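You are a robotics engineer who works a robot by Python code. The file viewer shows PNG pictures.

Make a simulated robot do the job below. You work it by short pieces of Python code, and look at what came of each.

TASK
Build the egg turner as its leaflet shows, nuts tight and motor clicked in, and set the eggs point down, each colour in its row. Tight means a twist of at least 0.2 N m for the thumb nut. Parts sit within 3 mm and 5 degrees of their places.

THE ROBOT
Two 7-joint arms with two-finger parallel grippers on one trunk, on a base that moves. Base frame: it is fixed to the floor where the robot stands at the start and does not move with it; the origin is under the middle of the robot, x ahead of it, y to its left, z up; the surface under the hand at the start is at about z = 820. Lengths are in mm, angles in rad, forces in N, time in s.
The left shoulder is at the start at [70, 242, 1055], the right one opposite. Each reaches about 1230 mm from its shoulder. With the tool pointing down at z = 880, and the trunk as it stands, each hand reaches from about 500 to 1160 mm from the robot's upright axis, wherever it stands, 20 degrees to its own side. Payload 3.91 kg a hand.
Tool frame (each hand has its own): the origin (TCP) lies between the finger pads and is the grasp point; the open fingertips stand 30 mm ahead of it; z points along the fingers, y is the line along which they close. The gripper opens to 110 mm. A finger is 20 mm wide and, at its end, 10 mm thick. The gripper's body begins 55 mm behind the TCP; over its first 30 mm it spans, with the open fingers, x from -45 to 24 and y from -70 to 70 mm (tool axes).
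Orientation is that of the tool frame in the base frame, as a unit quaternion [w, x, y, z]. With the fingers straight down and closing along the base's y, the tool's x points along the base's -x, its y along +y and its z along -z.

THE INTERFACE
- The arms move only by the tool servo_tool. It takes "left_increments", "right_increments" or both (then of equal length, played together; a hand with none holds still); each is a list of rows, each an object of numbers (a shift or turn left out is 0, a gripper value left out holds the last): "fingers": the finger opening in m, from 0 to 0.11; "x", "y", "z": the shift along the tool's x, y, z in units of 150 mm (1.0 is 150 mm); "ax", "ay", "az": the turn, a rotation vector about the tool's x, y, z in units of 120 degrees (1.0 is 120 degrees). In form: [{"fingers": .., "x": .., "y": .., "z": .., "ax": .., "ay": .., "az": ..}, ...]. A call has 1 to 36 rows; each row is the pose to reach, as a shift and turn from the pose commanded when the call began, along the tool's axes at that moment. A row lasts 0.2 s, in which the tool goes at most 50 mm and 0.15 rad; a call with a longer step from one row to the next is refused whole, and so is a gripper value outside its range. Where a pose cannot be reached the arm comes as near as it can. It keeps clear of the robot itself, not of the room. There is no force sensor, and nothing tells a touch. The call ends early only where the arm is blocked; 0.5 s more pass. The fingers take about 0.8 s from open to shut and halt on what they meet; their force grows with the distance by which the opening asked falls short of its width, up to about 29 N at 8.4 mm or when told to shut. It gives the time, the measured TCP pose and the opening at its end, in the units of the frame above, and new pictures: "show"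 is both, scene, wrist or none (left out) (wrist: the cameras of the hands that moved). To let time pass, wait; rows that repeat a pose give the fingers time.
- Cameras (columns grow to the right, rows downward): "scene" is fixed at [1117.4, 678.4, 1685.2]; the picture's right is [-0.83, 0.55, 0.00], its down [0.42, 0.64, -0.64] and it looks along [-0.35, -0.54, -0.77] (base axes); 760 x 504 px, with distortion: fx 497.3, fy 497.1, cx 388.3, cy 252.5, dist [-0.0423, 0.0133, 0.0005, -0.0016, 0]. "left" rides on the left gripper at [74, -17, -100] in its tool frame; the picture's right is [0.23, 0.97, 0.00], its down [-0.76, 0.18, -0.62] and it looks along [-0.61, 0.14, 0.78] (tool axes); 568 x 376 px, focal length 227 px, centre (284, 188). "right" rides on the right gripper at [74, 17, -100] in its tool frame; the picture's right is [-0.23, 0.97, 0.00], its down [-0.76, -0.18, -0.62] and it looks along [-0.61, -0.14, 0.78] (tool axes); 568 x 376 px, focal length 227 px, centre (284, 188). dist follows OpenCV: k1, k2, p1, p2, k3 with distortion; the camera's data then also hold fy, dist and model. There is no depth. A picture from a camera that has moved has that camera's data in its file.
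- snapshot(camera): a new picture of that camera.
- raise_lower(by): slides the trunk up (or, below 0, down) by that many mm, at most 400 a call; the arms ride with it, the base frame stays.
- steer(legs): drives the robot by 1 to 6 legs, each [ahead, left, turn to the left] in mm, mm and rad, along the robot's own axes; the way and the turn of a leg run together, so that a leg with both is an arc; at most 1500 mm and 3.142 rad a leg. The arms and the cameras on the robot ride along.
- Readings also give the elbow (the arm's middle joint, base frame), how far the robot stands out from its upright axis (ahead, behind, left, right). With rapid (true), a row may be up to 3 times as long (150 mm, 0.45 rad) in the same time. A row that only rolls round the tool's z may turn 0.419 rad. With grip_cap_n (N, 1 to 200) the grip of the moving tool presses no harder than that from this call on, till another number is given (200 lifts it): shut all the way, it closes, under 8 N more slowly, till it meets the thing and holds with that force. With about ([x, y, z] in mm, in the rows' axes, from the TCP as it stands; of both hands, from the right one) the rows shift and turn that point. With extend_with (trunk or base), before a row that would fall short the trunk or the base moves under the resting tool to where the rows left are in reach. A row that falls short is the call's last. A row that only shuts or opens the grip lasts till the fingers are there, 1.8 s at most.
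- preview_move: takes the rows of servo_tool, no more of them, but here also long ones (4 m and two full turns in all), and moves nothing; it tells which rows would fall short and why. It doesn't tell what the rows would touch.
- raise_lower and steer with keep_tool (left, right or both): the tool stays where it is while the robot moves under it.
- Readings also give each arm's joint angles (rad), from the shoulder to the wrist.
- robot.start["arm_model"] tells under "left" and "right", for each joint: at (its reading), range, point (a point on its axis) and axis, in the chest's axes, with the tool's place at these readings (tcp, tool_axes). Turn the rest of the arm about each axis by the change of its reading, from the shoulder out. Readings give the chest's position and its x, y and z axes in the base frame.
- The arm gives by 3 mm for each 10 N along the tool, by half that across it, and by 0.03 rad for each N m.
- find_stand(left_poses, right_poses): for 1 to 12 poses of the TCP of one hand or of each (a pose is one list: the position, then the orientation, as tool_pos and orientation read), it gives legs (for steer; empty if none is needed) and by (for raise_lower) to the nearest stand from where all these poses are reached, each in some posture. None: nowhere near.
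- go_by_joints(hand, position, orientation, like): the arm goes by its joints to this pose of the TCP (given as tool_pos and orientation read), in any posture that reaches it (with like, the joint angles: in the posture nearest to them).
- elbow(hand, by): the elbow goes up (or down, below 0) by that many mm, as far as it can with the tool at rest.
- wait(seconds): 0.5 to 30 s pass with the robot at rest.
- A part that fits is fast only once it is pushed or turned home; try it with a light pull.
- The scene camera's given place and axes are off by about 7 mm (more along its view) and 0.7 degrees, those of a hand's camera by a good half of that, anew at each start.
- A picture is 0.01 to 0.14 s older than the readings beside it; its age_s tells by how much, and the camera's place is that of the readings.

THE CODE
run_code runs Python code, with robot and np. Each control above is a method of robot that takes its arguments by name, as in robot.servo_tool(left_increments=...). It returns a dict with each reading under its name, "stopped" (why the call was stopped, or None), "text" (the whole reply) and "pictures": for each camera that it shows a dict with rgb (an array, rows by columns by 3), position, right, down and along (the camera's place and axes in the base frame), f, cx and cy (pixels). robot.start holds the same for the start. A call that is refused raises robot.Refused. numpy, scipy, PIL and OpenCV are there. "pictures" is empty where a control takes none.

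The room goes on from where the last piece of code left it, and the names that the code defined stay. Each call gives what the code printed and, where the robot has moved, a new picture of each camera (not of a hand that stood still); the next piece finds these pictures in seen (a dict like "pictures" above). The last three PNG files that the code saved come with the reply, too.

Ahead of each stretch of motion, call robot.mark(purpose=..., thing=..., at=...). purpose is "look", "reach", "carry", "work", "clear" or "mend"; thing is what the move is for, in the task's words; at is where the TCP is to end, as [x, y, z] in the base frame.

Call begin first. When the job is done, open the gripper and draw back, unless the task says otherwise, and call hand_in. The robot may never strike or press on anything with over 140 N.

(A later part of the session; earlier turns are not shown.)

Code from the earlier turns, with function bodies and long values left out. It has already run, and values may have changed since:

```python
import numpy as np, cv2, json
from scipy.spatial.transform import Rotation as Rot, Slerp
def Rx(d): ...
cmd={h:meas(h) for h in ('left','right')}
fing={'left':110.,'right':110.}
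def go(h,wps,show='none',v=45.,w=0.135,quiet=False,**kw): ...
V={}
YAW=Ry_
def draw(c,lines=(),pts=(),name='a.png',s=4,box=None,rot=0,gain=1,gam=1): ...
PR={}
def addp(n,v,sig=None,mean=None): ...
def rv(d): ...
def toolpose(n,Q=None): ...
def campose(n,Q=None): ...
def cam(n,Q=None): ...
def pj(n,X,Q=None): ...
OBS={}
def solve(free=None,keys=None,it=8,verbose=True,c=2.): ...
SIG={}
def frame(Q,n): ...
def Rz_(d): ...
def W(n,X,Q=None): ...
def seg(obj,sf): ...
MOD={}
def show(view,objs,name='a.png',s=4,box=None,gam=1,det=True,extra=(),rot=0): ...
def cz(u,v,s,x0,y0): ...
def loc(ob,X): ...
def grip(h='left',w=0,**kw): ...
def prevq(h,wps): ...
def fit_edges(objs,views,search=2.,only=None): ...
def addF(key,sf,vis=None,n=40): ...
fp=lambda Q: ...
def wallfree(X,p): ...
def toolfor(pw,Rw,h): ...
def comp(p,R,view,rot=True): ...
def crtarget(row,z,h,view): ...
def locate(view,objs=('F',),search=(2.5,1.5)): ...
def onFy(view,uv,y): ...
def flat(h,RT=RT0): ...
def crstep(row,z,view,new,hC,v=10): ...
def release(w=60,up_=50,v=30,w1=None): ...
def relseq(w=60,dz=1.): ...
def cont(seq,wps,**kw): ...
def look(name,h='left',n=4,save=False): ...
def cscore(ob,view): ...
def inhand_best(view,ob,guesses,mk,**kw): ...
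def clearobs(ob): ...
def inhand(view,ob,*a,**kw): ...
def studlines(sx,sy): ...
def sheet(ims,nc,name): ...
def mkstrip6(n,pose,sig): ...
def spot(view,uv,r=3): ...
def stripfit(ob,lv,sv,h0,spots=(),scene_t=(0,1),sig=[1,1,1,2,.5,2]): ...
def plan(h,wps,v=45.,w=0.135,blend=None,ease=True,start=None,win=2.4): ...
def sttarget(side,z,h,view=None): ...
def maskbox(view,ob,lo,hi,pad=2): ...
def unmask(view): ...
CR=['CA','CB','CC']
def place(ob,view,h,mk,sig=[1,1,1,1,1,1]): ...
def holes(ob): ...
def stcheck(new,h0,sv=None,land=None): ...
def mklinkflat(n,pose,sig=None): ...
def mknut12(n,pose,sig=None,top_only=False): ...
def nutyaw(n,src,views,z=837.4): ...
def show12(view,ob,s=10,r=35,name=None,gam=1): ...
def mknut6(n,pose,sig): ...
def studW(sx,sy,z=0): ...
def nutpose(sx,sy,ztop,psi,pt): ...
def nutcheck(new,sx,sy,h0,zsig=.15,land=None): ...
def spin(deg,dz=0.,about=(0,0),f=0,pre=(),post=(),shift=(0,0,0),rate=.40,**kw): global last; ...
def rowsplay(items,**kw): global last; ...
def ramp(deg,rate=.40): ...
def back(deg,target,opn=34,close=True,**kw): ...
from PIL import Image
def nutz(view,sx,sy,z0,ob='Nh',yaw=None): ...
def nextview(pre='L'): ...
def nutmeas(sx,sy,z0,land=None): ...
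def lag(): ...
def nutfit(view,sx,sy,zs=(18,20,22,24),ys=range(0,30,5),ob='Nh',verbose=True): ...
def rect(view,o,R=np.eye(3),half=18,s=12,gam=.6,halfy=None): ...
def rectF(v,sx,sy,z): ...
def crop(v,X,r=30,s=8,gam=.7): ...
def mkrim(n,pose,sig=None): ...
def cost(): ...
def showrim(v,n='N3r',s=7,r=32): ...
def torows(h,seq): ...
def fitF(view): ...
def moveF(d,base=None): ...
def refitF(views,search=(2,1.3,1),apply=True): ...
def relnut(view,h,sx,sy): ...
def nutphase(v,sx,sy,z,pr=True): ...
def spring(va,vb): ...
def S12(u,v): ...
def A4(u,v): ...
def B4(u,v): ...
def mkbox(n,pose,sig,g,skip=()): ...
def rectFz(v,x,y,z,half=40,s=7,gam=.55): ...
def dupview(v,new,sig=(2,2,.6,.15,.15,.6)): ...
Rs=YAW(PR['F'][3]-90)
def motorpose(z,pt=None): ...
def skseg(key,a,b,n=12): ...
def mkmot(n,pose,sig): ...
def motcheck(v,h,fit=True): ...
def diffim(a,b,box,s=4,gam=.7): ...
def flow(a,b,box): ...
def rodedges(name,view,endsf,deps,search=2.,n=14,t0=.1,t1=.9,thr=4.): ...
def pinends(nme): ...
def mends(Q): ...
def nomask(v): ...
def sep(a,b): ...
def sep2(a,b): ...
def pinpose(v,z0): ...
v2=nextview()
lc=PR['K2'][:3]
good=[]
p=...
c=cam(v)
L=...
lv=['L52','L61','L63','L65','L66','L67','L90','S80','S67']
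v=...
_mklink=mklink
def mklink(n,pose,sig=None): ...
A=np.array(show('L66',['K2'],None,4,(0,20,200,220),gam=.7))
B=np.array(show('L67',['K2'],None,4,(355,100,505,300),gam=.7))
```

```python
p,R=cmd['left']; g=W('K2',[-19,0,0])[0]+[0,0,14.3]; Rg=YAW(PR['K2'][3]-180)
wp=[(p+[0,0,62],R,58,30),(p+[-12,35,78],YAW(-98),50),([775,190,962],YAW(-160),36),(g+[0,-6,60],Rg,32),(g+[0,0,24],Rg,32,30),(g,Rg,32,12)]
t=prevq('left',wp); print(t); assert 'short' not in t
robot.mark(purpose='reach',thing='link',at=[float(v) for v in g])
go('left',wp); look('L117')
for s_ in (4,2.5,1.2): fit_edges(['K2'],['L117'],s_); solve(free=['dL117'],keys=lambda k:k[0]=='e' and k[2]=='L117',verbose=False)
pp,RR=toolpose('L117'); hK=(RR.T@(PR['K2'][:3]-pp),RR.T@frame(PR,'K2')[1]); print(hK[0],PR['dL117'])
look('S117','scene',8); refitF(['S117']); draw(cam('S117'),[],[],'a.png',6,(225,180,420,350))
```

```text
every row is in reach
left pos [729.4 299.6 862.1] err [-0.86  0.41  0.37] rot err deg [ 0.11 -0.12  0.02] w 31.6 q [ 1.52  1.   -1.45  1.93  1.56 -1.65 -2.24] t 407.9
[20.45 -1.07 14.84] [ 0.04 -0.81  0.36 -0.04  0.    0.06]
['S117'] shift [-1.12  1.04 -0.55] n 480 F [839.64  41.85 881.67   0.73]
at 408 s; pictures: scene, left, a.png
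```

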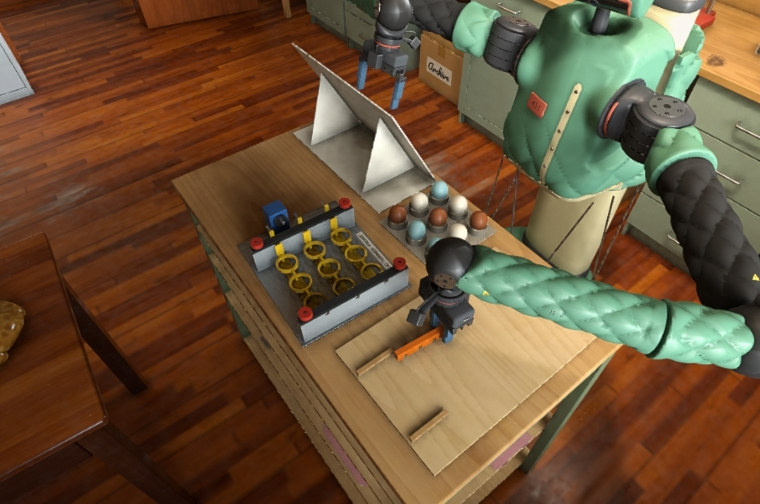

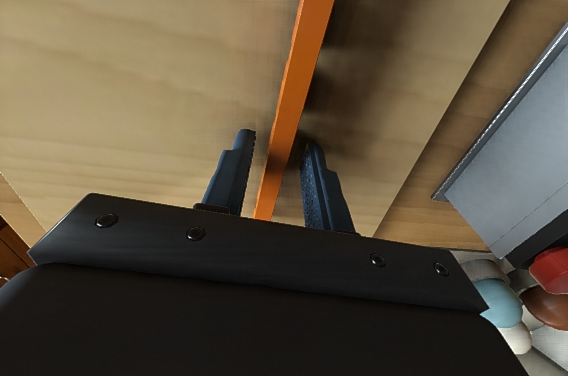

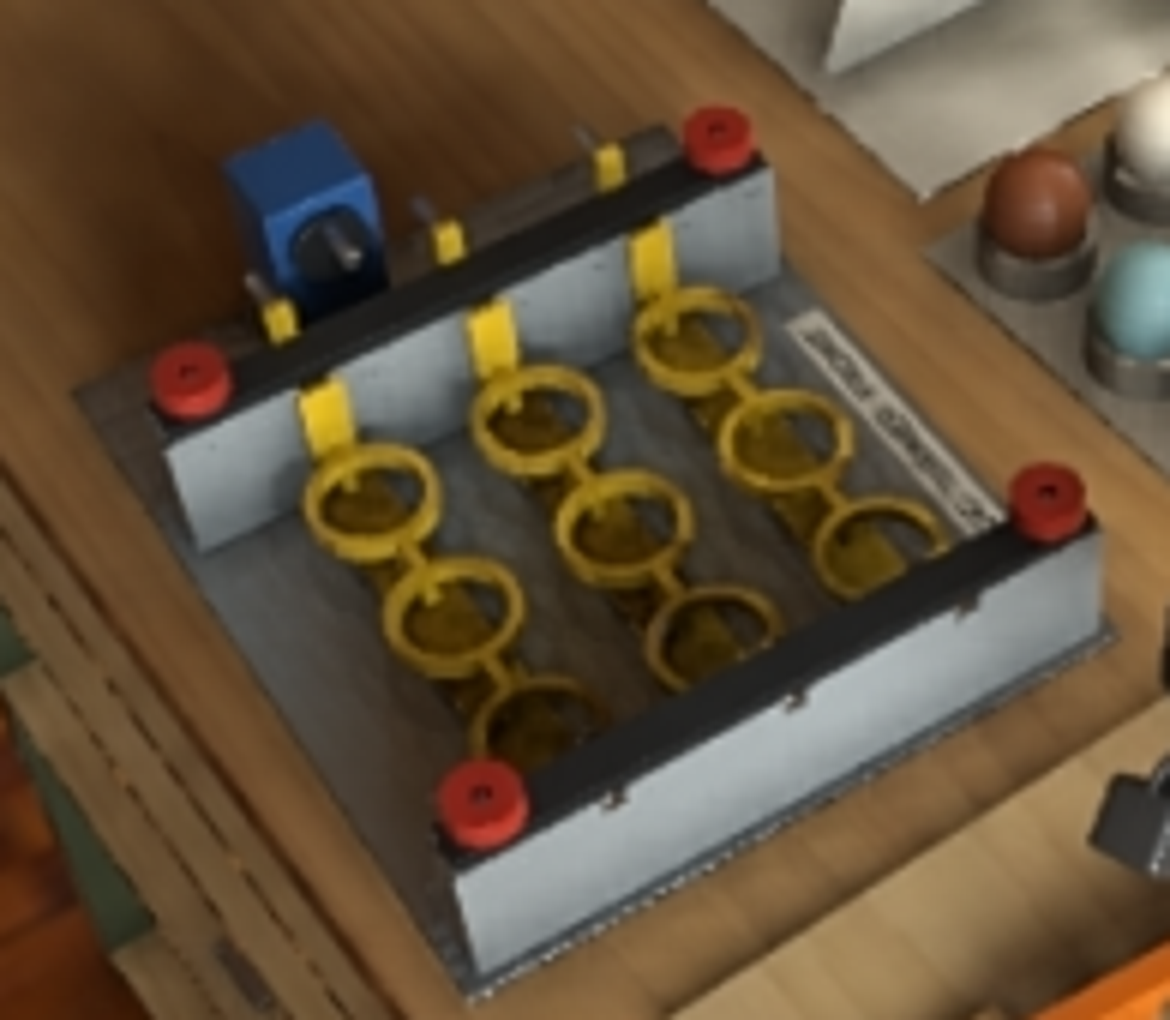

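```python
for v in ('S90','S95','S117'): refitF([v],apply=False)
p0=np.array([878.63,-134.13,879.5]); seq=plan('left',wp,start=(p0,Rs,58))
Fold=np.array([840.76,40.82,881.67]); Ro=Rz_(1.28)
for q,Rq,f in seq[:8]:
    c=np.array([[sx*10,sy*f/2,30] for sy in(-1,1) for sx in(-1,1)])@Rq.T+q; c=(c-Fold)@Ro; print(round(f,1),'tip z',c[0,2].round(1),'x',c[:,0].round(1),'y',c[:,1].round(1))
clearobs('Mh'); mkbox('Mh',[*W('F',[35,-176,-60])[0],PR['F'][3],0,0],[2,2,2,2,2,2],'mg')
for s_ in (2,1.2): fit_edges(['Mh'],['S117'],s_,only=lambda k:k[:2]=='e2' or k[-2:]=='+1'); solve(free=['Mh'],keys=lambda k:k[0]=='e' and k[1][0]=='Mh',verbose=s_<1.5)
print(loc('F',W('Mh',[[0,0,88]])[0]))
show('S117',['Mh'],'a.png',14,(250,190,310,250))
```

```text
['S90'] shift [ 1.12 -1.04  0.55] n 389 F [839.64  41.85 881.67   0.73]
['S95'] shift [ 1.31 -0.76  0.49] n 480 F [839.64  41.85 881.67   0.73]
['S117'] shift [-0.  0. -0.] n 479 F [839.64  41.85 881.67   0.73]
58.0 tip z -25.4 x [ 5.  5. 63. 63.] y [-185.8 -165.8 -185.8 -165.8]
58.0 tip z -7.4 x [ 5.  5. 63. 63.] y [-185.8 -165.8 -185.8 -165.8]
56.7 tip z 17.5 x [ 3.6  4.1 60.3 60.8] y [-179.4 -159.4 -180.9 -160.9]
53.5 tip z 36.2 x [-0.9  1.1 52.4 54.4] y [-160.  -140.1 -165.4 -145.5]
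49.8 tip z 44.4 x [-8.9 -4.5 39.6 44.1] y [-126.8 -107.3 -137.9 -118.4]
47.5 tip z 46.6 x [-18.5 -11.4  26.   33. ] y [ -88.7  -70.  -105.3  -86.6]
45.7 tip z 47.2 x [-28.1 -18.6  12.2  21.7] y [-49.8 -32.2 -71.4 -53.8]
44.0 tip z 47.8 x [-37.4 -25.7  -1.7  10. ] y [-11.2   5.  -36.9 -20.7]
Mh [ 878.16 -134.41  822.01    1.04   -0.51   -1.43] +- [0.78 1.63 1.6  0.98 1.46 0.72]
[  34.06 -175.97   28.3 ]
at 408 s; pictures: a.png
```

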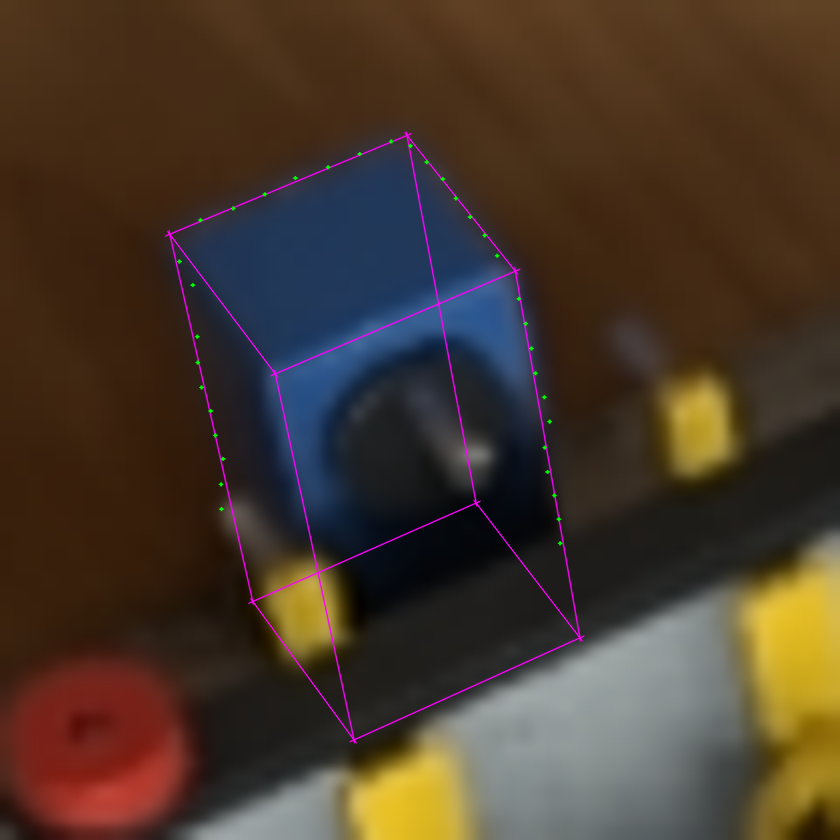

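```python
grip('left',0); g=cmd['left'][0]; hK=(np.array([20.45,0,14.8]),hK[1])
Rl=YAW(PR['F'][3]-180)
def linkpose(ztop,h=None): return W('F',[0,-138,ztop])[0]-Rl@(hK[0] if h is None else h)
ph=linkpose(46)
wp=[(g+[0,0,15],Rg,0,10),(g+[0,-10,85],Rg,0,30),([752,210,966],Rg,0,38),(ph+[-8,40,26],Rl,0,38),(ph+[0,0,22],Rl,0,22),(ph,Rl,0,9)]
t=prevq('left',wp); print(t); assert 'short' not in t
seq=plan('left',wp)
for q,Rq,f in seq[-12:]: print(loc('F',q+Rq@(hK[0]+[0,0,24])).round(1),end=' ')
robot.mark(purpose='carry',thing='link',at=[float(v) for v in ph])
go('left',wp); look('L118'); draw(cam('L118'),[],[],'a.png',3,(80,0,500,250),gam=.7)
```

```text
left pos [729.6 299.9 861.7] err [-0.66  0.71 -0.03] rot err deg [ 0.11 -0.    0.02] w 11.3 q [ 1.52  1.   -1.45  1.93  1.56 -1.65 -2.24] t 408.7
every row is in reach
[-51.3 104.9  46.1] [-43.3  67.9  46.5] [-35.3  31.   46.8] [-27.4  -6.   47.1] [-19.4 -43.   47.5] [-11.9 -78.   47.5] [  -5.9 -107.1   46.6] [  -2.1 -126.7   43.6] [  -0.3 -136.3   37.6] [   0.  -138.    29.6] [   0.  -138.    24.1] [   0. -138.   22.] left pos [823.2 -96.5 943.7] err [ 2.24 -0.1   1.23] rot err deg [0.34 0.12 0.18] w 11.3 q [ 1.64  0.27 -1.46  1.47  1.62 -1.71 -1.93] t 413.8
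at 414 s; pictures: scene, left, a.png
```

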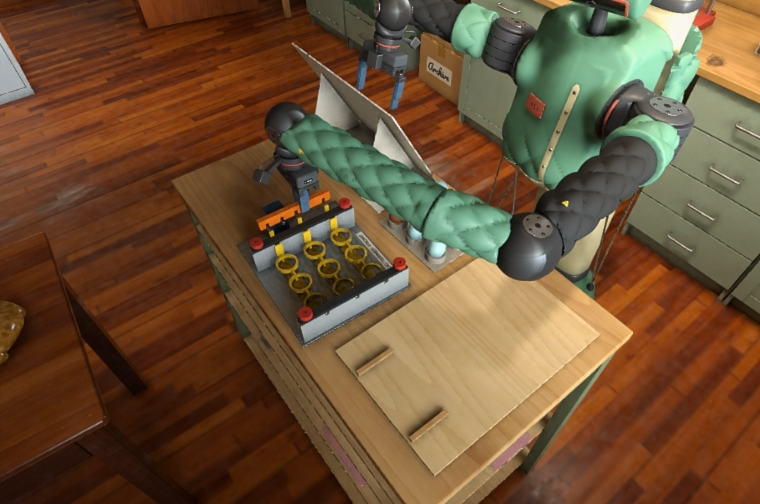

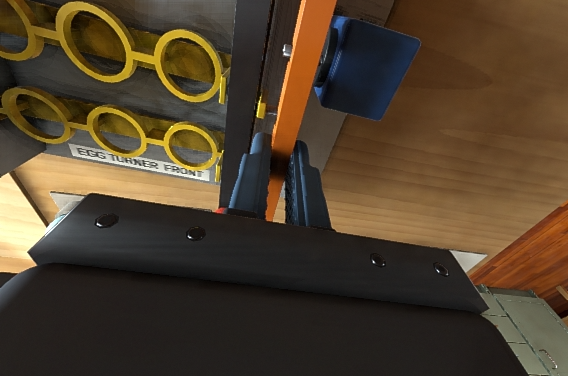

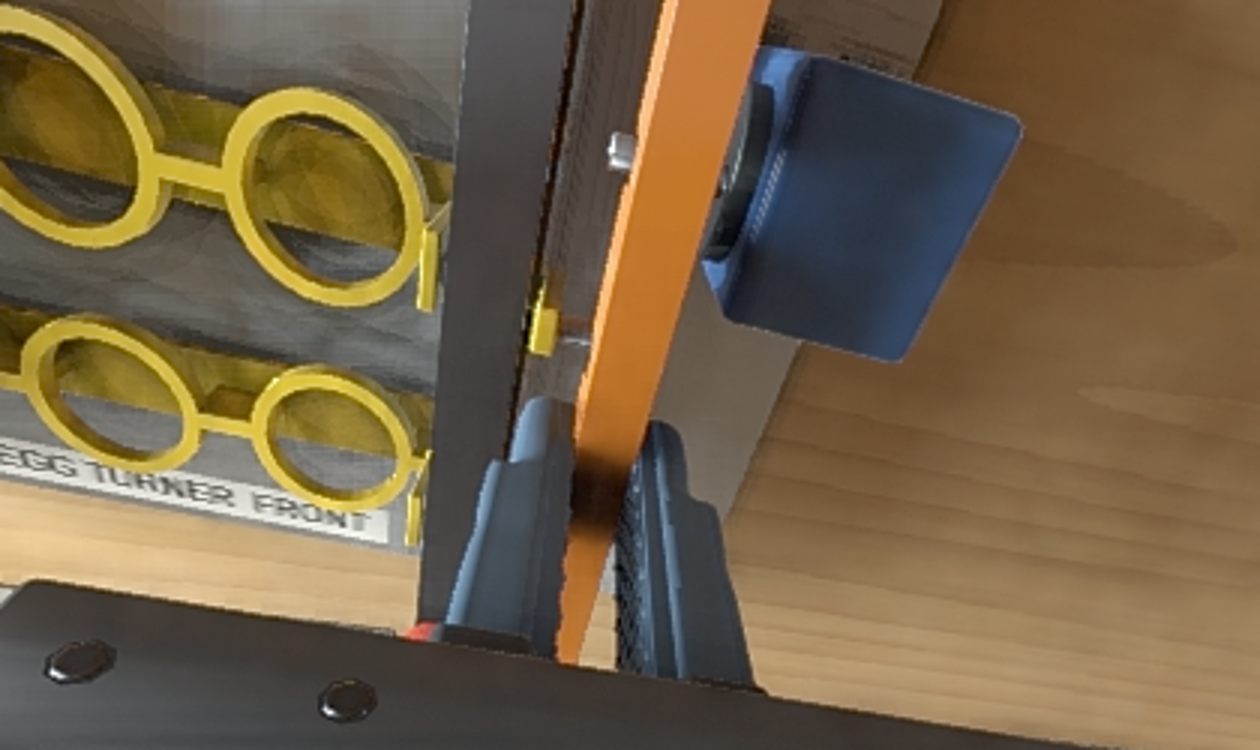

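```python
def linkcheck(v,s,h):
    if v not in V: look(v)
    if s not in V: look(s,'scene',8)
    place('Kh',v,h,mklink); maskbox(v,'Kh',(-88,-6,-24),(88,6,0),2); mkmot('Mh',[*W('F',[35,-176,-60])[0],PR['F'][3],0,0],[1]*6); maskbox(v,'Mh',(-22,-20,0),(22,26,88),2)
    locate(v,CR+['F'],(3,2,1.2)); unmask(v)
    h=inhand(v,'Kh',*h,[v,s],mklink,sig=[1,.5,.6,.4,.7,1.],search=(2,1.5,1))
    e=loc('F',W('Kh',[[-70,0,0],[0,0,0],[70,0,0]])); print('link top in F',e.round(2)); return h,e
hK2,e=linkcheck('L118','S118',hK)
show('L118',['Kh','CB','CC'],'a.png',3,(80,0,500,250),gam=.7); show('S118',['Kh'],'b.png',12,(245,180,345,250))
```

```text
L118 pose fix [ 0.01 -0.34 -1.03  0.1   0.2  -0.06] +- [0.11 0.1  0.13 0.04 0.05 0.02] offset [ 1.26 -1.38  0.25] [0.37 0.38 0.07]
Kh world [842.92 -97.32 928.82   0.95   1.37   0.25] +- [0.21 0.06 0.2  0.08 0.17 0.24] in tool [20.79 -0.08 13.77] [ 0.52 -0.14  0.27]
link top in F [[ -68.5  -139.46   47.45]
 [   1.49 -139.2    47.14]
 [  71.49 -138.94   46.84]]
at 414 s; pictures: a.png, b.png
```

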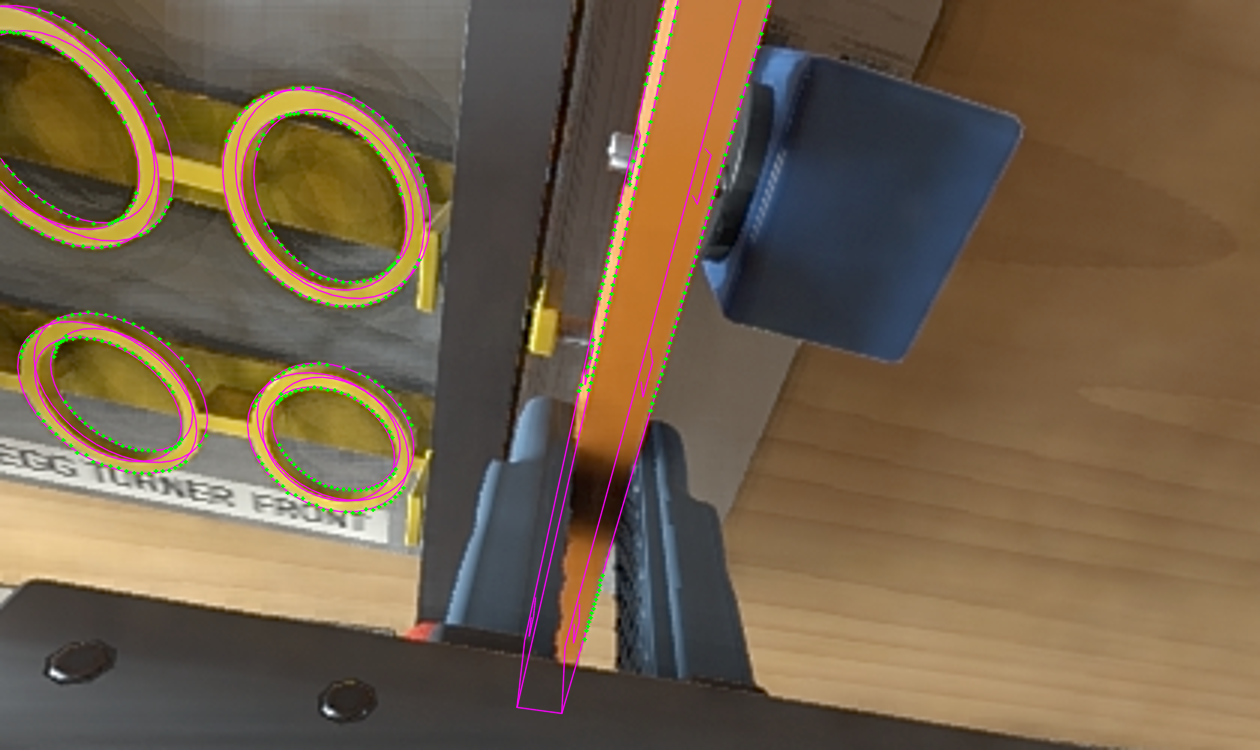

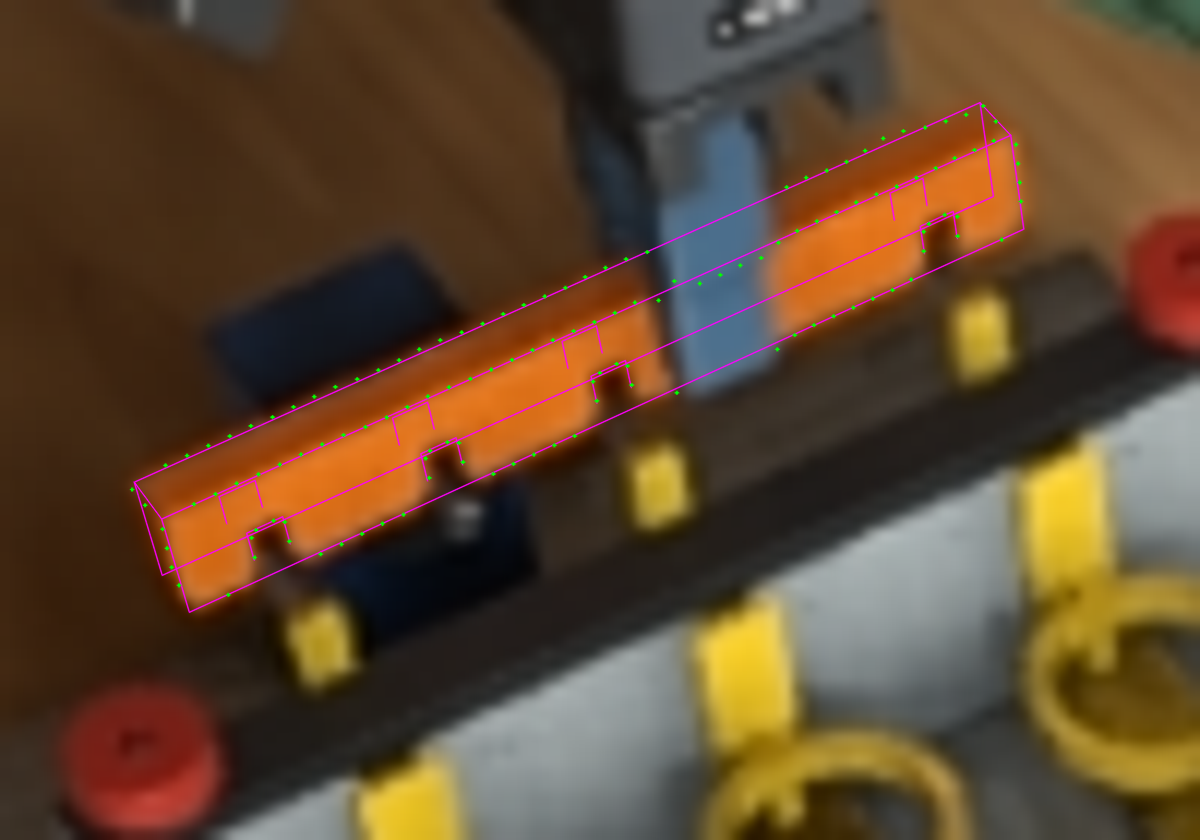

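```python
p,R=cmd['left']; R2=rv([-.3,-.2,-.2])@R
robot.mark(purpose='carry',thing='link',at=[float(v) for v in p+[-1.3,1.3,-17]])
go('left',[(p+[-1.2,1.3,-3.5],R2,0,3),(p+[-1.2,1.4,-7.5],R2,0,4)]); hK3,e=linkcheck('L119','S119',hK2)
show('S119',['Kh'],'b.png',12,(245,180,345,250))
```

```text
left pos [820.3 -95.  935.1] err [ 0.54 -0.    0.13] rot err deg [ 0.3  -0.03  0.27] w 11.3 q [ 1.62  0.28 -1.46  1.48  1.6  -1.7  -1.92] t 414.9
L119 pose fix [ 0.5  -0.26 -0.62  0.19  0.17  0.01] +- [0.1  0.1  0.13 0.04 0.05 0.03] offset [ 0.67 -1.76 -0.21] [0.49 0.22 0.28]
Kh world [841.5  -96.34 920.88   0.94   1.24   0.03] +- [0.24 0.06 0.21 0.08 0.18 0.26] in tool [21.08 -0.06 13.88] [ 0.05  0.13 -0.02]
link top in F [[ -69.91 -138.47   39.24]
 [   0.09 -138.21   39.2 ]
 [  70.09 -137.96   39.16]]
at 415 s; pictures: scene, left, b.png
```

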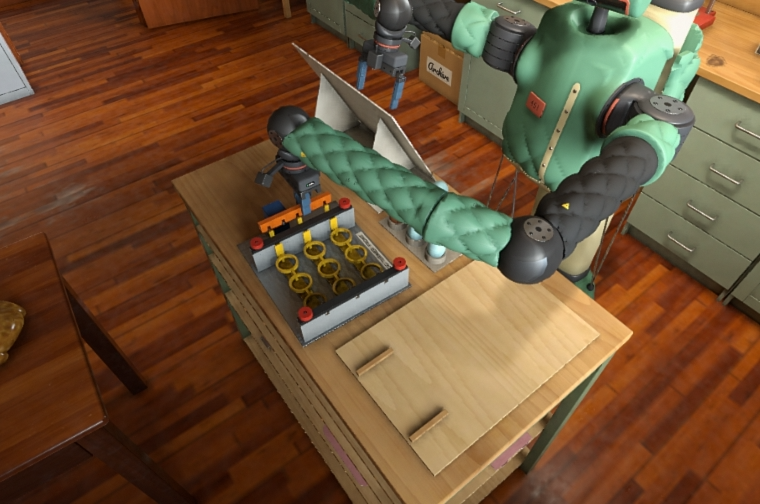

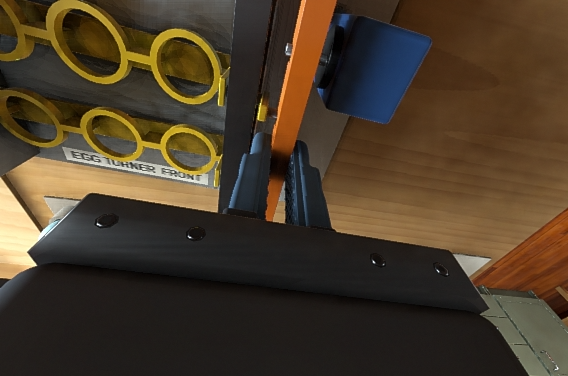

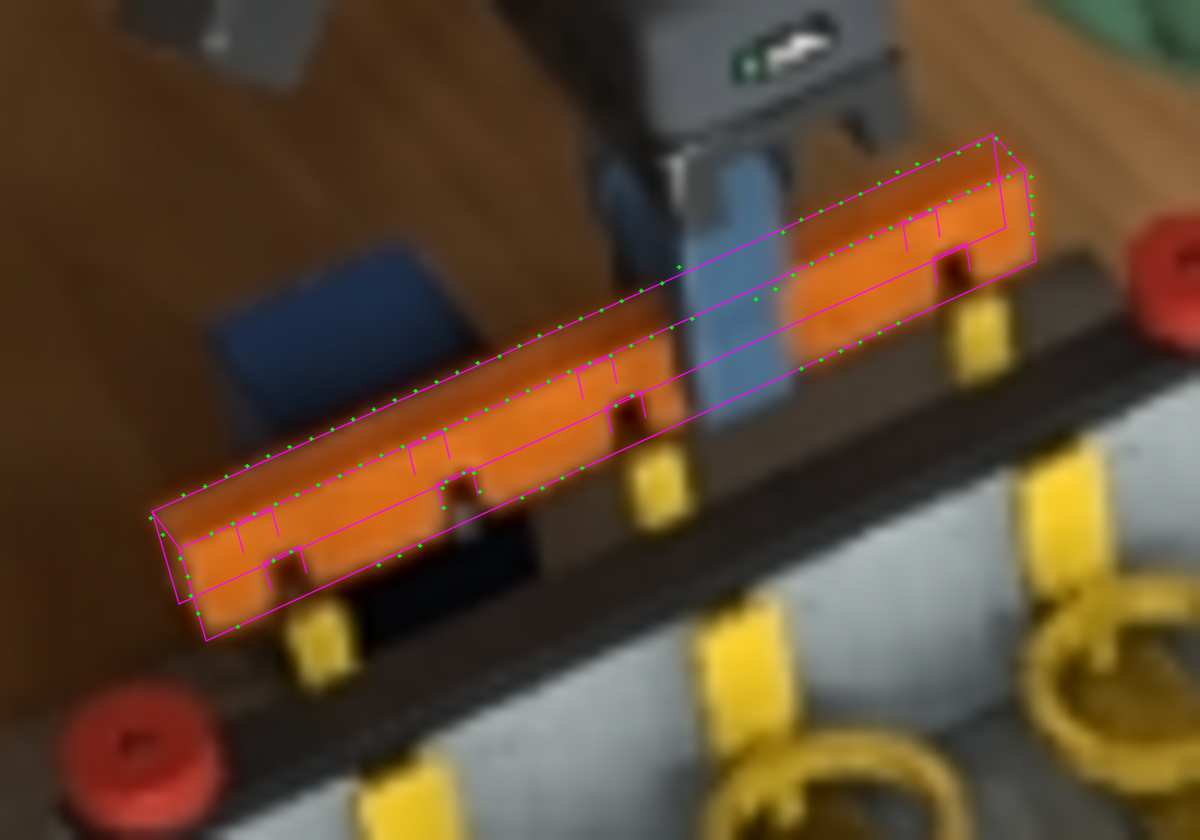

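```python
p,R=cmd['left']
go('left',[(p+[0,.3,-10.2],R,0,4)]); hK4,e=linkcheck('L120','S120',hK3)
show('S120',['Kh'],'b.png',12,(245,180,345,250)); draw(cam('L120'),[],[],'a.png',5,(200,0,440,170),gam=.7)
```

```text
left pos [819.1 -95.1 927.1] err [-0.66 -0.4   2.33] rot err deg [0.07 0.31 0.04] w 11.3 q [ 1.62  0.28 -1.47  1.48  1.6  -1.68 -1.93] t 416.4
L120 pose fix [ 0.96 -0.46 -0.97  0.14  0.24  0.13] +- [0.09 0.09 0.13 0.04 0.05 0.03] offset [ 0.76 -1.07  0.76] [0.25 0.49 0.1 ]
Kh world [841.42 -95.43 912.19   0.77   0.91  -0.1 ] +- [0.25 0.06 0.22 0.09 0.18 0.27] in tool [20.97 -0.11 13.23] [-0.08 -0.4   0.01]
link top in F [[ -69.98 -137.33   30.4 ]
 [   0.02 -137.29   30.52]
 [  70.02 -137.25   30.64]]
at 417 s; pictures: scene, left, b.png, a.png
```

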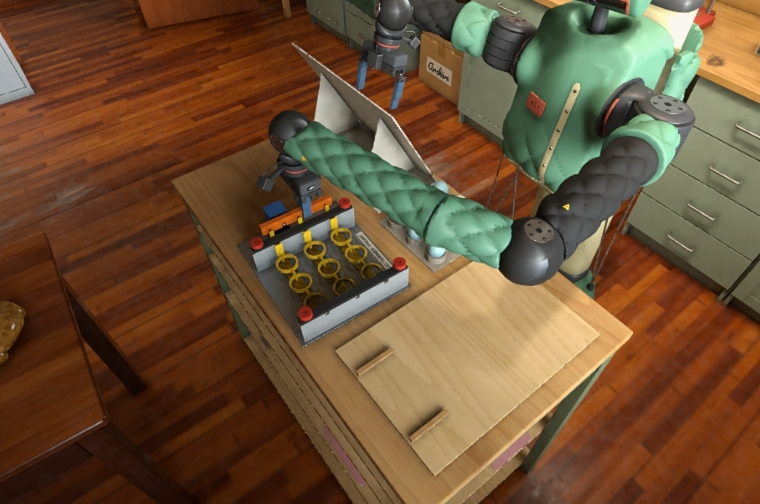

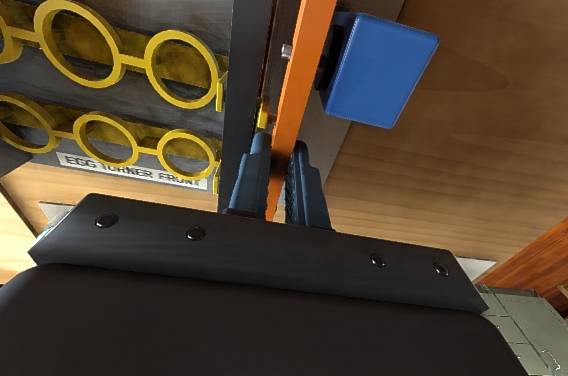

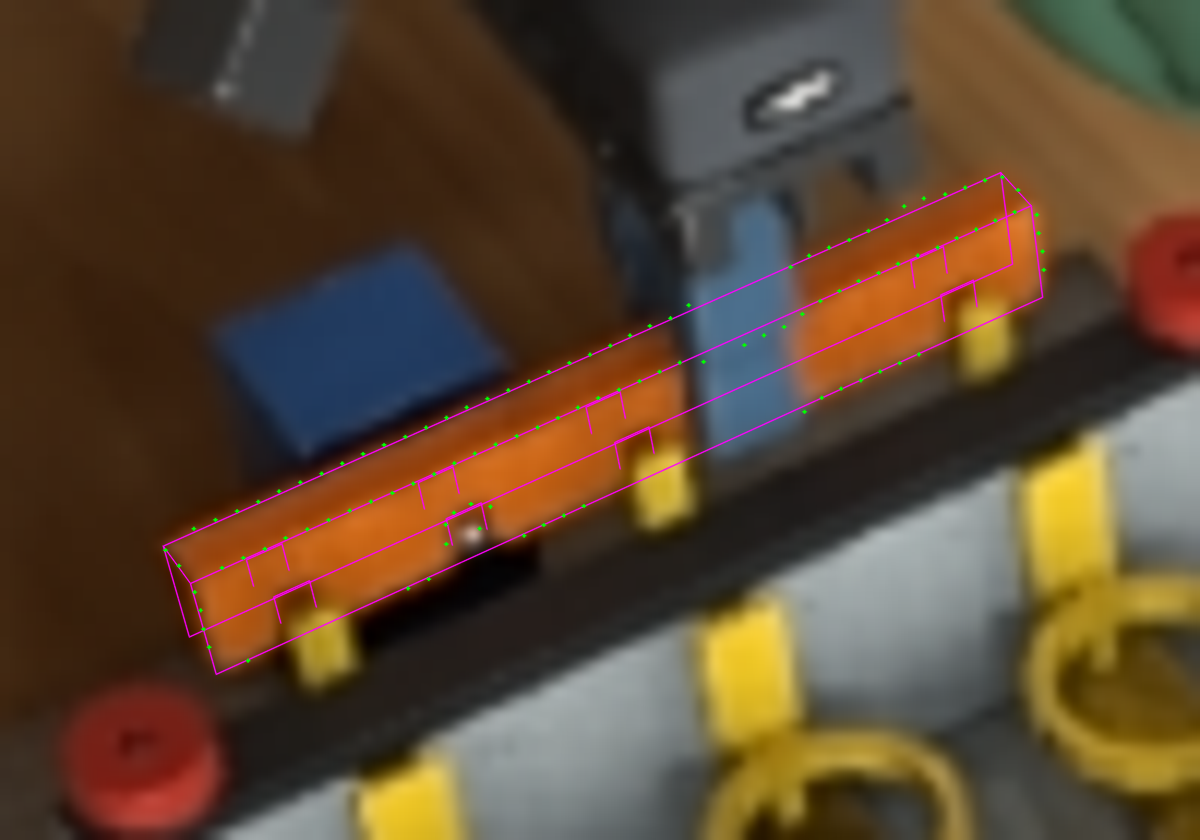

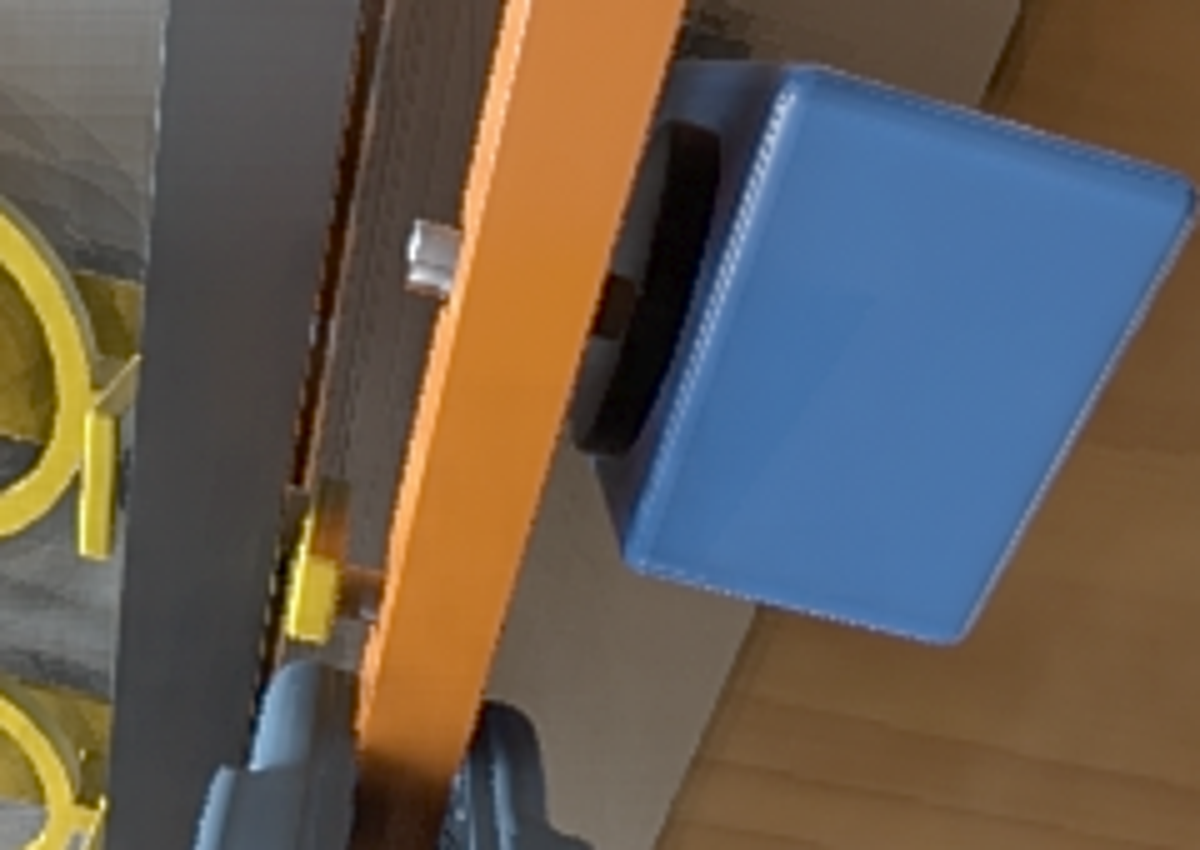

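```python
for v in ('L118','L119','L120'):
    clearobs('Mh'); mkbox('Mh',[*W('F',[35,-176,-60])[0],PR['F'][3],0,0],[2,2,3,2,.01,.01],'mg')
    for s_ in (3,2,1.2): fit_edges(['Mh'],[v],s_,only=lambda k:k in('e0-1+1','e1-1+1','e1+1+1')); solve(free=['Mh'],keys=lambda k:k[0]=='e' and k[1][0]=='Mh',verbose=False)
    print(v,loc('F',W('Mh',[[0,0,88]])[0]),PR['Mh'][3]-PR['F'][3],SIG['Mh'][:4],[k[1][1] for k in OBS if k[0]=='e' and k[1][0]=='Mh'])
def sflow(a,b,box): return flow(a,b,box)
for a,b in (('S117','S118'),('S118','S119'),('S119','S120')): print(a,b,'motor top',flow(a,b,(260,197,284,209)),'nut',flow(a,b,(248,235,266,252)))
show('L120',['Mh'],'a.png',5,(200,0,440,170),gam=.7)
```

```text
L118 [  34.74 -175.65   27.76] -0.07187903946186469 [0.66 1.17 2.24 0.31] ['e0-1+1', 'e1-1+1']
L119 [  34.94 -174.99   29.95] 0.14453747431953323 [0.05 0.19 0.31 0.23] ['e0-1+1', 'e1-1+1', 'e1+1+1']
L120 [  35.6  -176.     30.08] 0.4156706561960485 [0.06 2.   0.24 0.25] ['e1-1+1', 'e1+1+1']
Traceback (most recent call last):
  File "code163", line 6, in <module>
    for a,b in (('S117','S118'),('S118','S119'),('S119','S120')): print(a,b,'motor top',flow(a,b,(260,197,284,209)),'nut',flow(a,b,(248,235,266,252)))
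                                                                                        ~~~~^^^^^^^^^^^^^^^^^^^^^^^
  File "code133", line 10, in flow
    cc,w=cv2.findTransformECC(A[box[1]:box[3],box[0]:box[2]],B,np.array([[1,0,box[0]],[0,1,box[1]]],np.float32),cv2.MOTION_TRANSLATION,(3,100,1e-5),None,3); return (w[:,2]-box[:2]).round(2),round(cc,3)
         ~~~~~~~~~~~~~~~~~~~~^^^^^^^^^^^^^^^^^^^^^^^^^^^^^^^^^^^^^^^^^^^^^^^^^^^^^^^^^^^^^^^^^^^^^^^^^^^^^^^^^^^^^^^^^^^^^^^^^^^^^^^^^^^^^^^^^^^^^^^^^^^^^^
cv2.error: OpenCV(4.12.0) /io/opencv/modules/video/src/ecc.cpp:589: error: (-7:Iterations do not converge) The algorithm stopped before its convergence. The correlation is going to be minimized. Images may be uncorrelated or non-overlapped in function 'findTransformECC'
at 417 s; pictures: none, as the robot has not moved
```

```python
def onx(v,uv,x=10):
    c=cam(v); p,R=toolpose(v); o=R.T@(c['position']-p); d=R.T@(c['along']+c['right']*(uv[0]-283.5)/227+c['down']*(uv[1]-187.5)/227); return o+d*(x-o[0])/d[0]
w=V['L80']['w']/2
for u in ((262,265),(185,270),(120,430),(0,650)): X=onx('L80',cz(*u,8,195,115)); print('thick',round(-X[1]-w,1),'z',X[2].round(1))
def handpts(f):
    P=[]
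    for z,t in ((31,10),(25,10),(19,10),(13,10),(8,10),(8,17),(2,17.5),(-5,18),(-15,19),(-25,20),(-40,22),(-55,24)):
        for s in(-1,1):
            for x in (-10,-5,0,5,10):
                for y in (0,t/2,t): P.append((x,s*(f/2+y),z))
    for x in np.linspace(-45,24,6):
        for y in np.linspace(-70,70,11): P.append((x,y,-55))
    for x in (60,95):
        for y in(-35,0): P.append((x,y,-88))
    return np.array(P,float)
def sdbox(P,lo,hi):
    d=np.maximum(np.array(lo)-P,P-np.array(hi)); return np.linalg.norm(np.maximum(d,0),axis=1)+np.minimum(d.max(1),0)
FB={'motor':((13,-196,-60),(57,-150,30)),'link':((-88,-143.5,6),(88,-131.3,30.6)),'wallR':((-127,-119.4,-60),(127,-99.4,8)),'wallL':((-127,99.4,-60),(127,119.4,8))}
for sx in(-1,1):
    for sy in (-1,1): FB['nut%+d%+d'%(sx,sy)]=((sx*110-13,sy*109.4-13,8),(sx*110+13,sy*109.4+13,22.5))
for x in(-70,0,70):
    FB['crank%d'%x]=((x-5,-125.5,-10),(x+5,-121.5,20))
    for sy in(-1,1): FB['hang%d%+d'%(x,sy)]=((x-10,sy*94-3,-50),(x+10,sy*94+3,2))
def dense(seq,start=None,n=4):
    s=[start or (*cmd['left'],fing['left'])]+list(seq); out=[]
    for a,b in zip(s[:-1],s[1:]):
        sl=Slerp([0,1],Rot.from_matrix([a[1],b[1]]))
        for t in np.arange(1,n+1)/n: out.append((a[0]+(b[0]-a[0])*t,sl(t).as_matrix(),a[2]+(b[2]-a[2])*t))
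    return out
def clearance(seq,skip=(),extra=None,start=None,lim=12,obst=None):
    res={}
    for p,R,f in dense(seq,start):
        P=handpts(f); 
        if extra is not None: P=np.vstack([P,extra])
        Pw=p+P@R.T; PF=loc('F',Pw)
        for k,(lo,hi) in FB.items():
            if k not in skip: res[k]=min(res.get(k,1e9),sdbox(PF,lo,hi).min())
        for k,fn in (obst or {}).items():
            if k not in skip: res[k]=min(res.get(k,1e9),fn(Pw).min())
    return {k:round(float(v),1) for k,v in res.items() if v<lim}
p,R=cmd['left']; Rs=YAW(PR['F'][3]-90); gm=W('F',[35,-176.3,-3])[0]
wpM=[(p+[0,0,1.5],R,24),(p+[0,0,32],R,24,20),(p+[8,-6,36],YAW(-172),40),(gm+[-3,2,78],YAW(-95),62),(gm+[0,0,70],Rs,62),(gm+[0,0,18],Rs,62,25),(gm,Rs,62,12)]
print(clearance(plan('left',wpM[1:],start=(p+[0,0,1.5],R,24)),start=(p+[0,0,1.5],R,24)))
```

```text
thick 10.0 z 4.8
thick 14.4 z 2.3
thick 13.9 z -15.6
thick 14.8 z -34.5
{'motor': 7.0, 'link': 4.9, 'wallR': 6.5, 'crank0': 6.4}
at 417 s; pictures: none, as the robot has not moved
```

```python
def handpts(f):
    P=[]
    for z,t in ((31,10),(26,10),(21,10),(16,10),(11,10),(5,10),(4,14.5),(-2,14.5),(-8,14.5),(-15,14.5),(-25,15),(-40,15),(-55,18)):
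        for s in(-1,1):
            for x in (-10,-5,0,5,10):
                for y in (0,t/2,t): P.append((x,s*(f/2+y),z))
    for x in np.linspace(-45,24,6):
        for y in np.linspace(-70,70,11): P.append((x,y,-55))
    for x in (60,95):
        for y in(-35,0): P.append((x,y,-88))
    return np.array(P,float)
robot.mark(purpose='clear',thing='link',at=[float(v) for v in p+[0,0,32]])
rowsplay([((0,0,1.5),0,0),((0,0,1.5),0,24)])
look('L121'); look('S121','scene',8)
robot.mark(purpose='mend',thing='motor',at=[float(v) for v in gm])
go('left',wpM[1:]); look('L122'); look('S122','scene',8)
Image.fromarray(np.hstack([np.array(draw(cam(v),[],[],None,3,(170,30,420,240),gam=.7)) for v in ('L116','L122')])).save('a.png')
```

```text
left pos [819.3 -94.7 927.5] err [-0.46 -0.    1.23] rot err deg [0.19 0.08 0.04] w 24.3 q [ 1.62  0.28 -1.47  1.48  1.6  -1.68 -1.92] t 417.4
left pos [ 875.5 -133.5  877.7] err [-1.39  0.48 -0.97] rot err deg [-0.08 -0.08 -0.09] w 61.1 q [ 1.6   0.17 -1.52  1.28  1.57 -1.62 -0.46] t 421.9
at 422 s; pictures: scene, left, a.png
```

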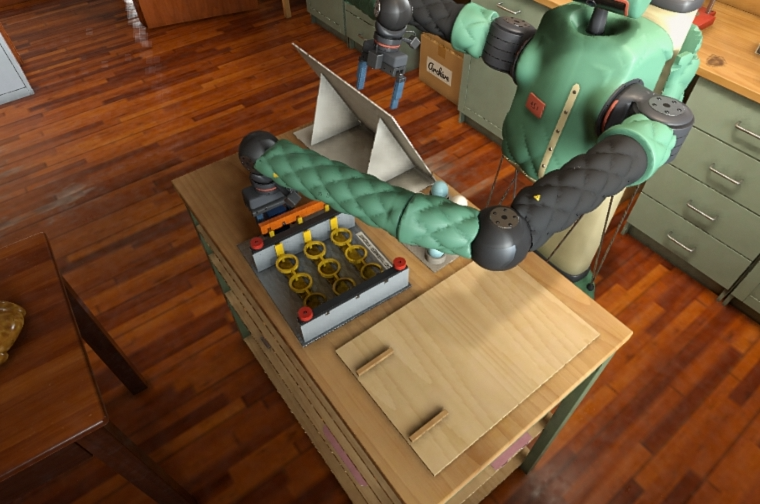

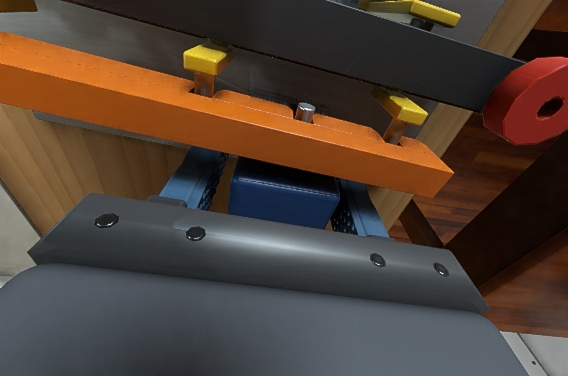

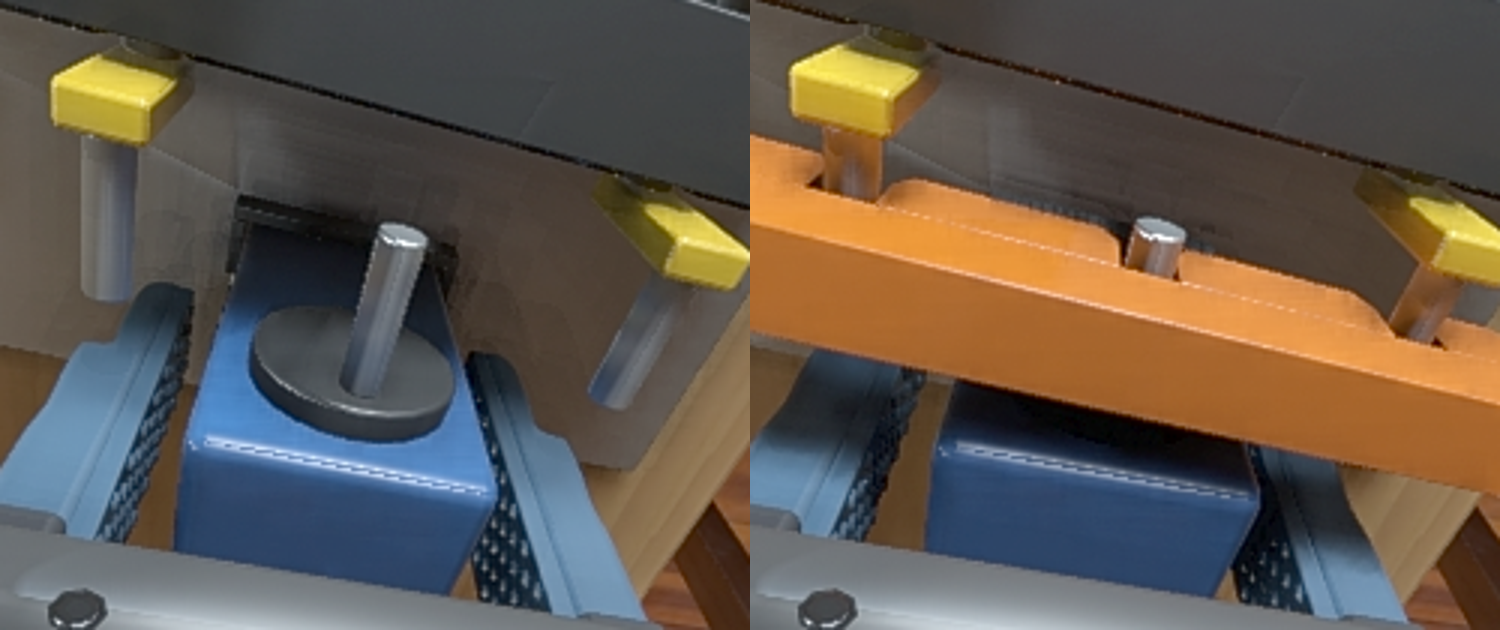

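```python
def sep3(a,b):
    f1=flow(a,b,(178,38,232,74))[0]; f2=flow(a,b,(380,90,428,122))[0]; d=np.array([404-205.,106-56.]); s=((f2-f1)@d)/(d@d)
    g1=flow(a,b,(478,60,560,140))[0]; m=flow(a,b,(226,172,342,212))[0]
    print(a,b,'cranks',f1,f2,'nut',g1,'rise of hand against base mm',round(-s*78,2),'motor',m); return -s*78
print('L115 -> L122'); 
try: sep3('L115','L122')
except Exception as e: print(e)
p,R=cmd['left']
rowsplay([((.6,0,0),0,0)]); look('L123'); sep3('L122','L123'); sep3('L115','L123')
```

```text
L115 -> L122
OpenCV(4.12.0) /io/opencv/modules/video/src/ecc.cpp:589: error: (-7:Iterations do not converge) The algorithm stopped before its convergence. The correlation is going to be minimized. Images may be uncorrelated or non-overlapped in function 'findTransformECC'

left pos [ 876.4 -134.1  878.5] err [-1.09 -0.12 -0.17] rot err deg [ 0.16  0.33 -0.25] w 43.6 q [ 1.6   0.17 -1.52  1.27  1.58 -1.63 -0.46] t 422.9
L122 L123 cranks [-3.93 -1.01] [-3.8  -0.79] nut [-3.8 -0.6] rise of hand against base mm -0.07 motor [-0.94  0.85]
Traceback (most recent call last):
  File "code166", line 9, in <module>
    rowsplay([((.6,0,0),0,0)]); look('L123'); sep3('L122','L123'); sep3('L115','L123')
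                                                                   ~~~~^^^^^^^^^^^^^^^
  File "code166", line 3, in sep3
    g1=flow(a,b,(478,60,560,140))[0]; m=flow(a,b,(226,172,342,212))[0]
                                        ~~~~^^^^^^^^^^^^^^^^^^^^^^^
  File "code133", line 10, in flow
    cc,w=cv2.findTransformECC(A[box[1]:box[3],box[0]:box[2]],B,np.array([[1,0,box[0]],[0,1,box[1]]],np.float32),cv2.MOTION_TRANSLATION,(3,100,1e-5),None,3); return (w[:,2]-box[:2]).round(2),round(cc,3)
         ~~~~~~~~~~~~~~~~~~~~^^^^^^^^^^^^^^^^^^^^^^^^^^^^^^^^^^^^^^^^^^^^^^^^^^^^^^^^^^^^^^^^^^^^^^^^^^^^^^^^^^^^^^^^^^^^^^^^^^^^^^^^^^^^^^^^^^^^^^^^^^^^^^
cv2.error: OpenCV(4.12.0) /io/opencv/modules/video/src/ecc.cpp:589: error: (-7:Iterations do not converge) The algorithm stopped before its convergence. The correlation is going to be minimized. Images may be uncorrelated or non-overlapped in function 'findTransformECC'
at 423 s; pictures: scene, left
```

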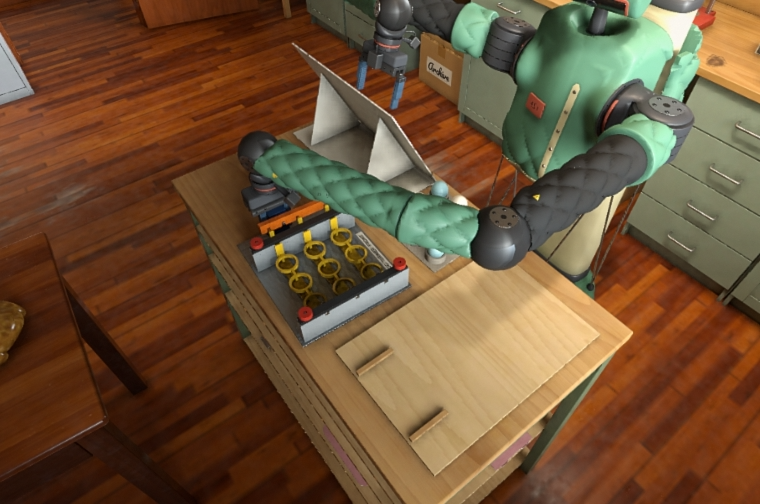

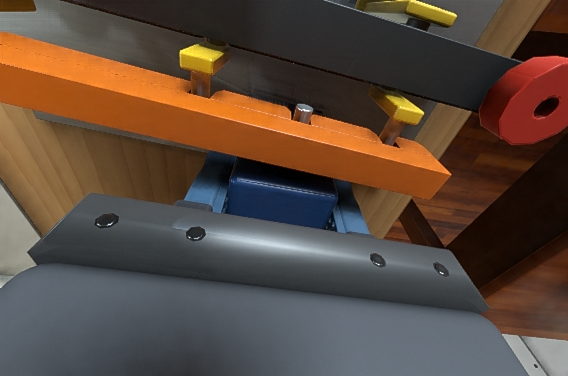

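```python
for a,b in (('L122','L123'),('L115','L123'),('L115','L116'),('L116','L122')):
    out=[]
    for box in ((294,99,318,116),(183,42,228,72),(385,94,424,120),(478,60,560,140)):
        try: out.append(flow(a,b,box))
        except Exception as e: out.append(None)
    print(a,b,out)
Image.fromarray(np.vstack([np.hstack([np.array(draw(cam(v),[],[],None,3,(170,30,420,220),gam=.7)) for v in vs]) for vs in (('L115','L116'),('L123','L122'))])).save('a.png')
```

```text
L122 L123 [(array([-2.09,  1.07]), 0.996), (array([-3.72, -1.05]), 0.995), (array([-3.73, -0.75]), 0.996), (array([-3.8, -0.6]), 0.996)]
L115 L123 [(array([-1.16,  1.7 ]), 0.89), (array([-5.48, -0.18]), 0.991), (array([-1.77, -0.08]), 0.992), (array([-0.31,  0.15]), 0.994)]
L115 L116 [(array([-1.38,  2.63]), 0.992), (array([1.42, 4.32]), 0.987), (array([-4.23,  2.52]), 0.991), (array([-7.49,  2.95]), 0.973)]
L116 L122 [(array([ 2.5 , -1.79]), 0.981), (array([-3.01, -3.51]), 0.987), (array([ 6.45, -1.71]), 0.991), (array([11.6 , -3.04]), 0.968)]
at 423 s; pictures: a.png
```

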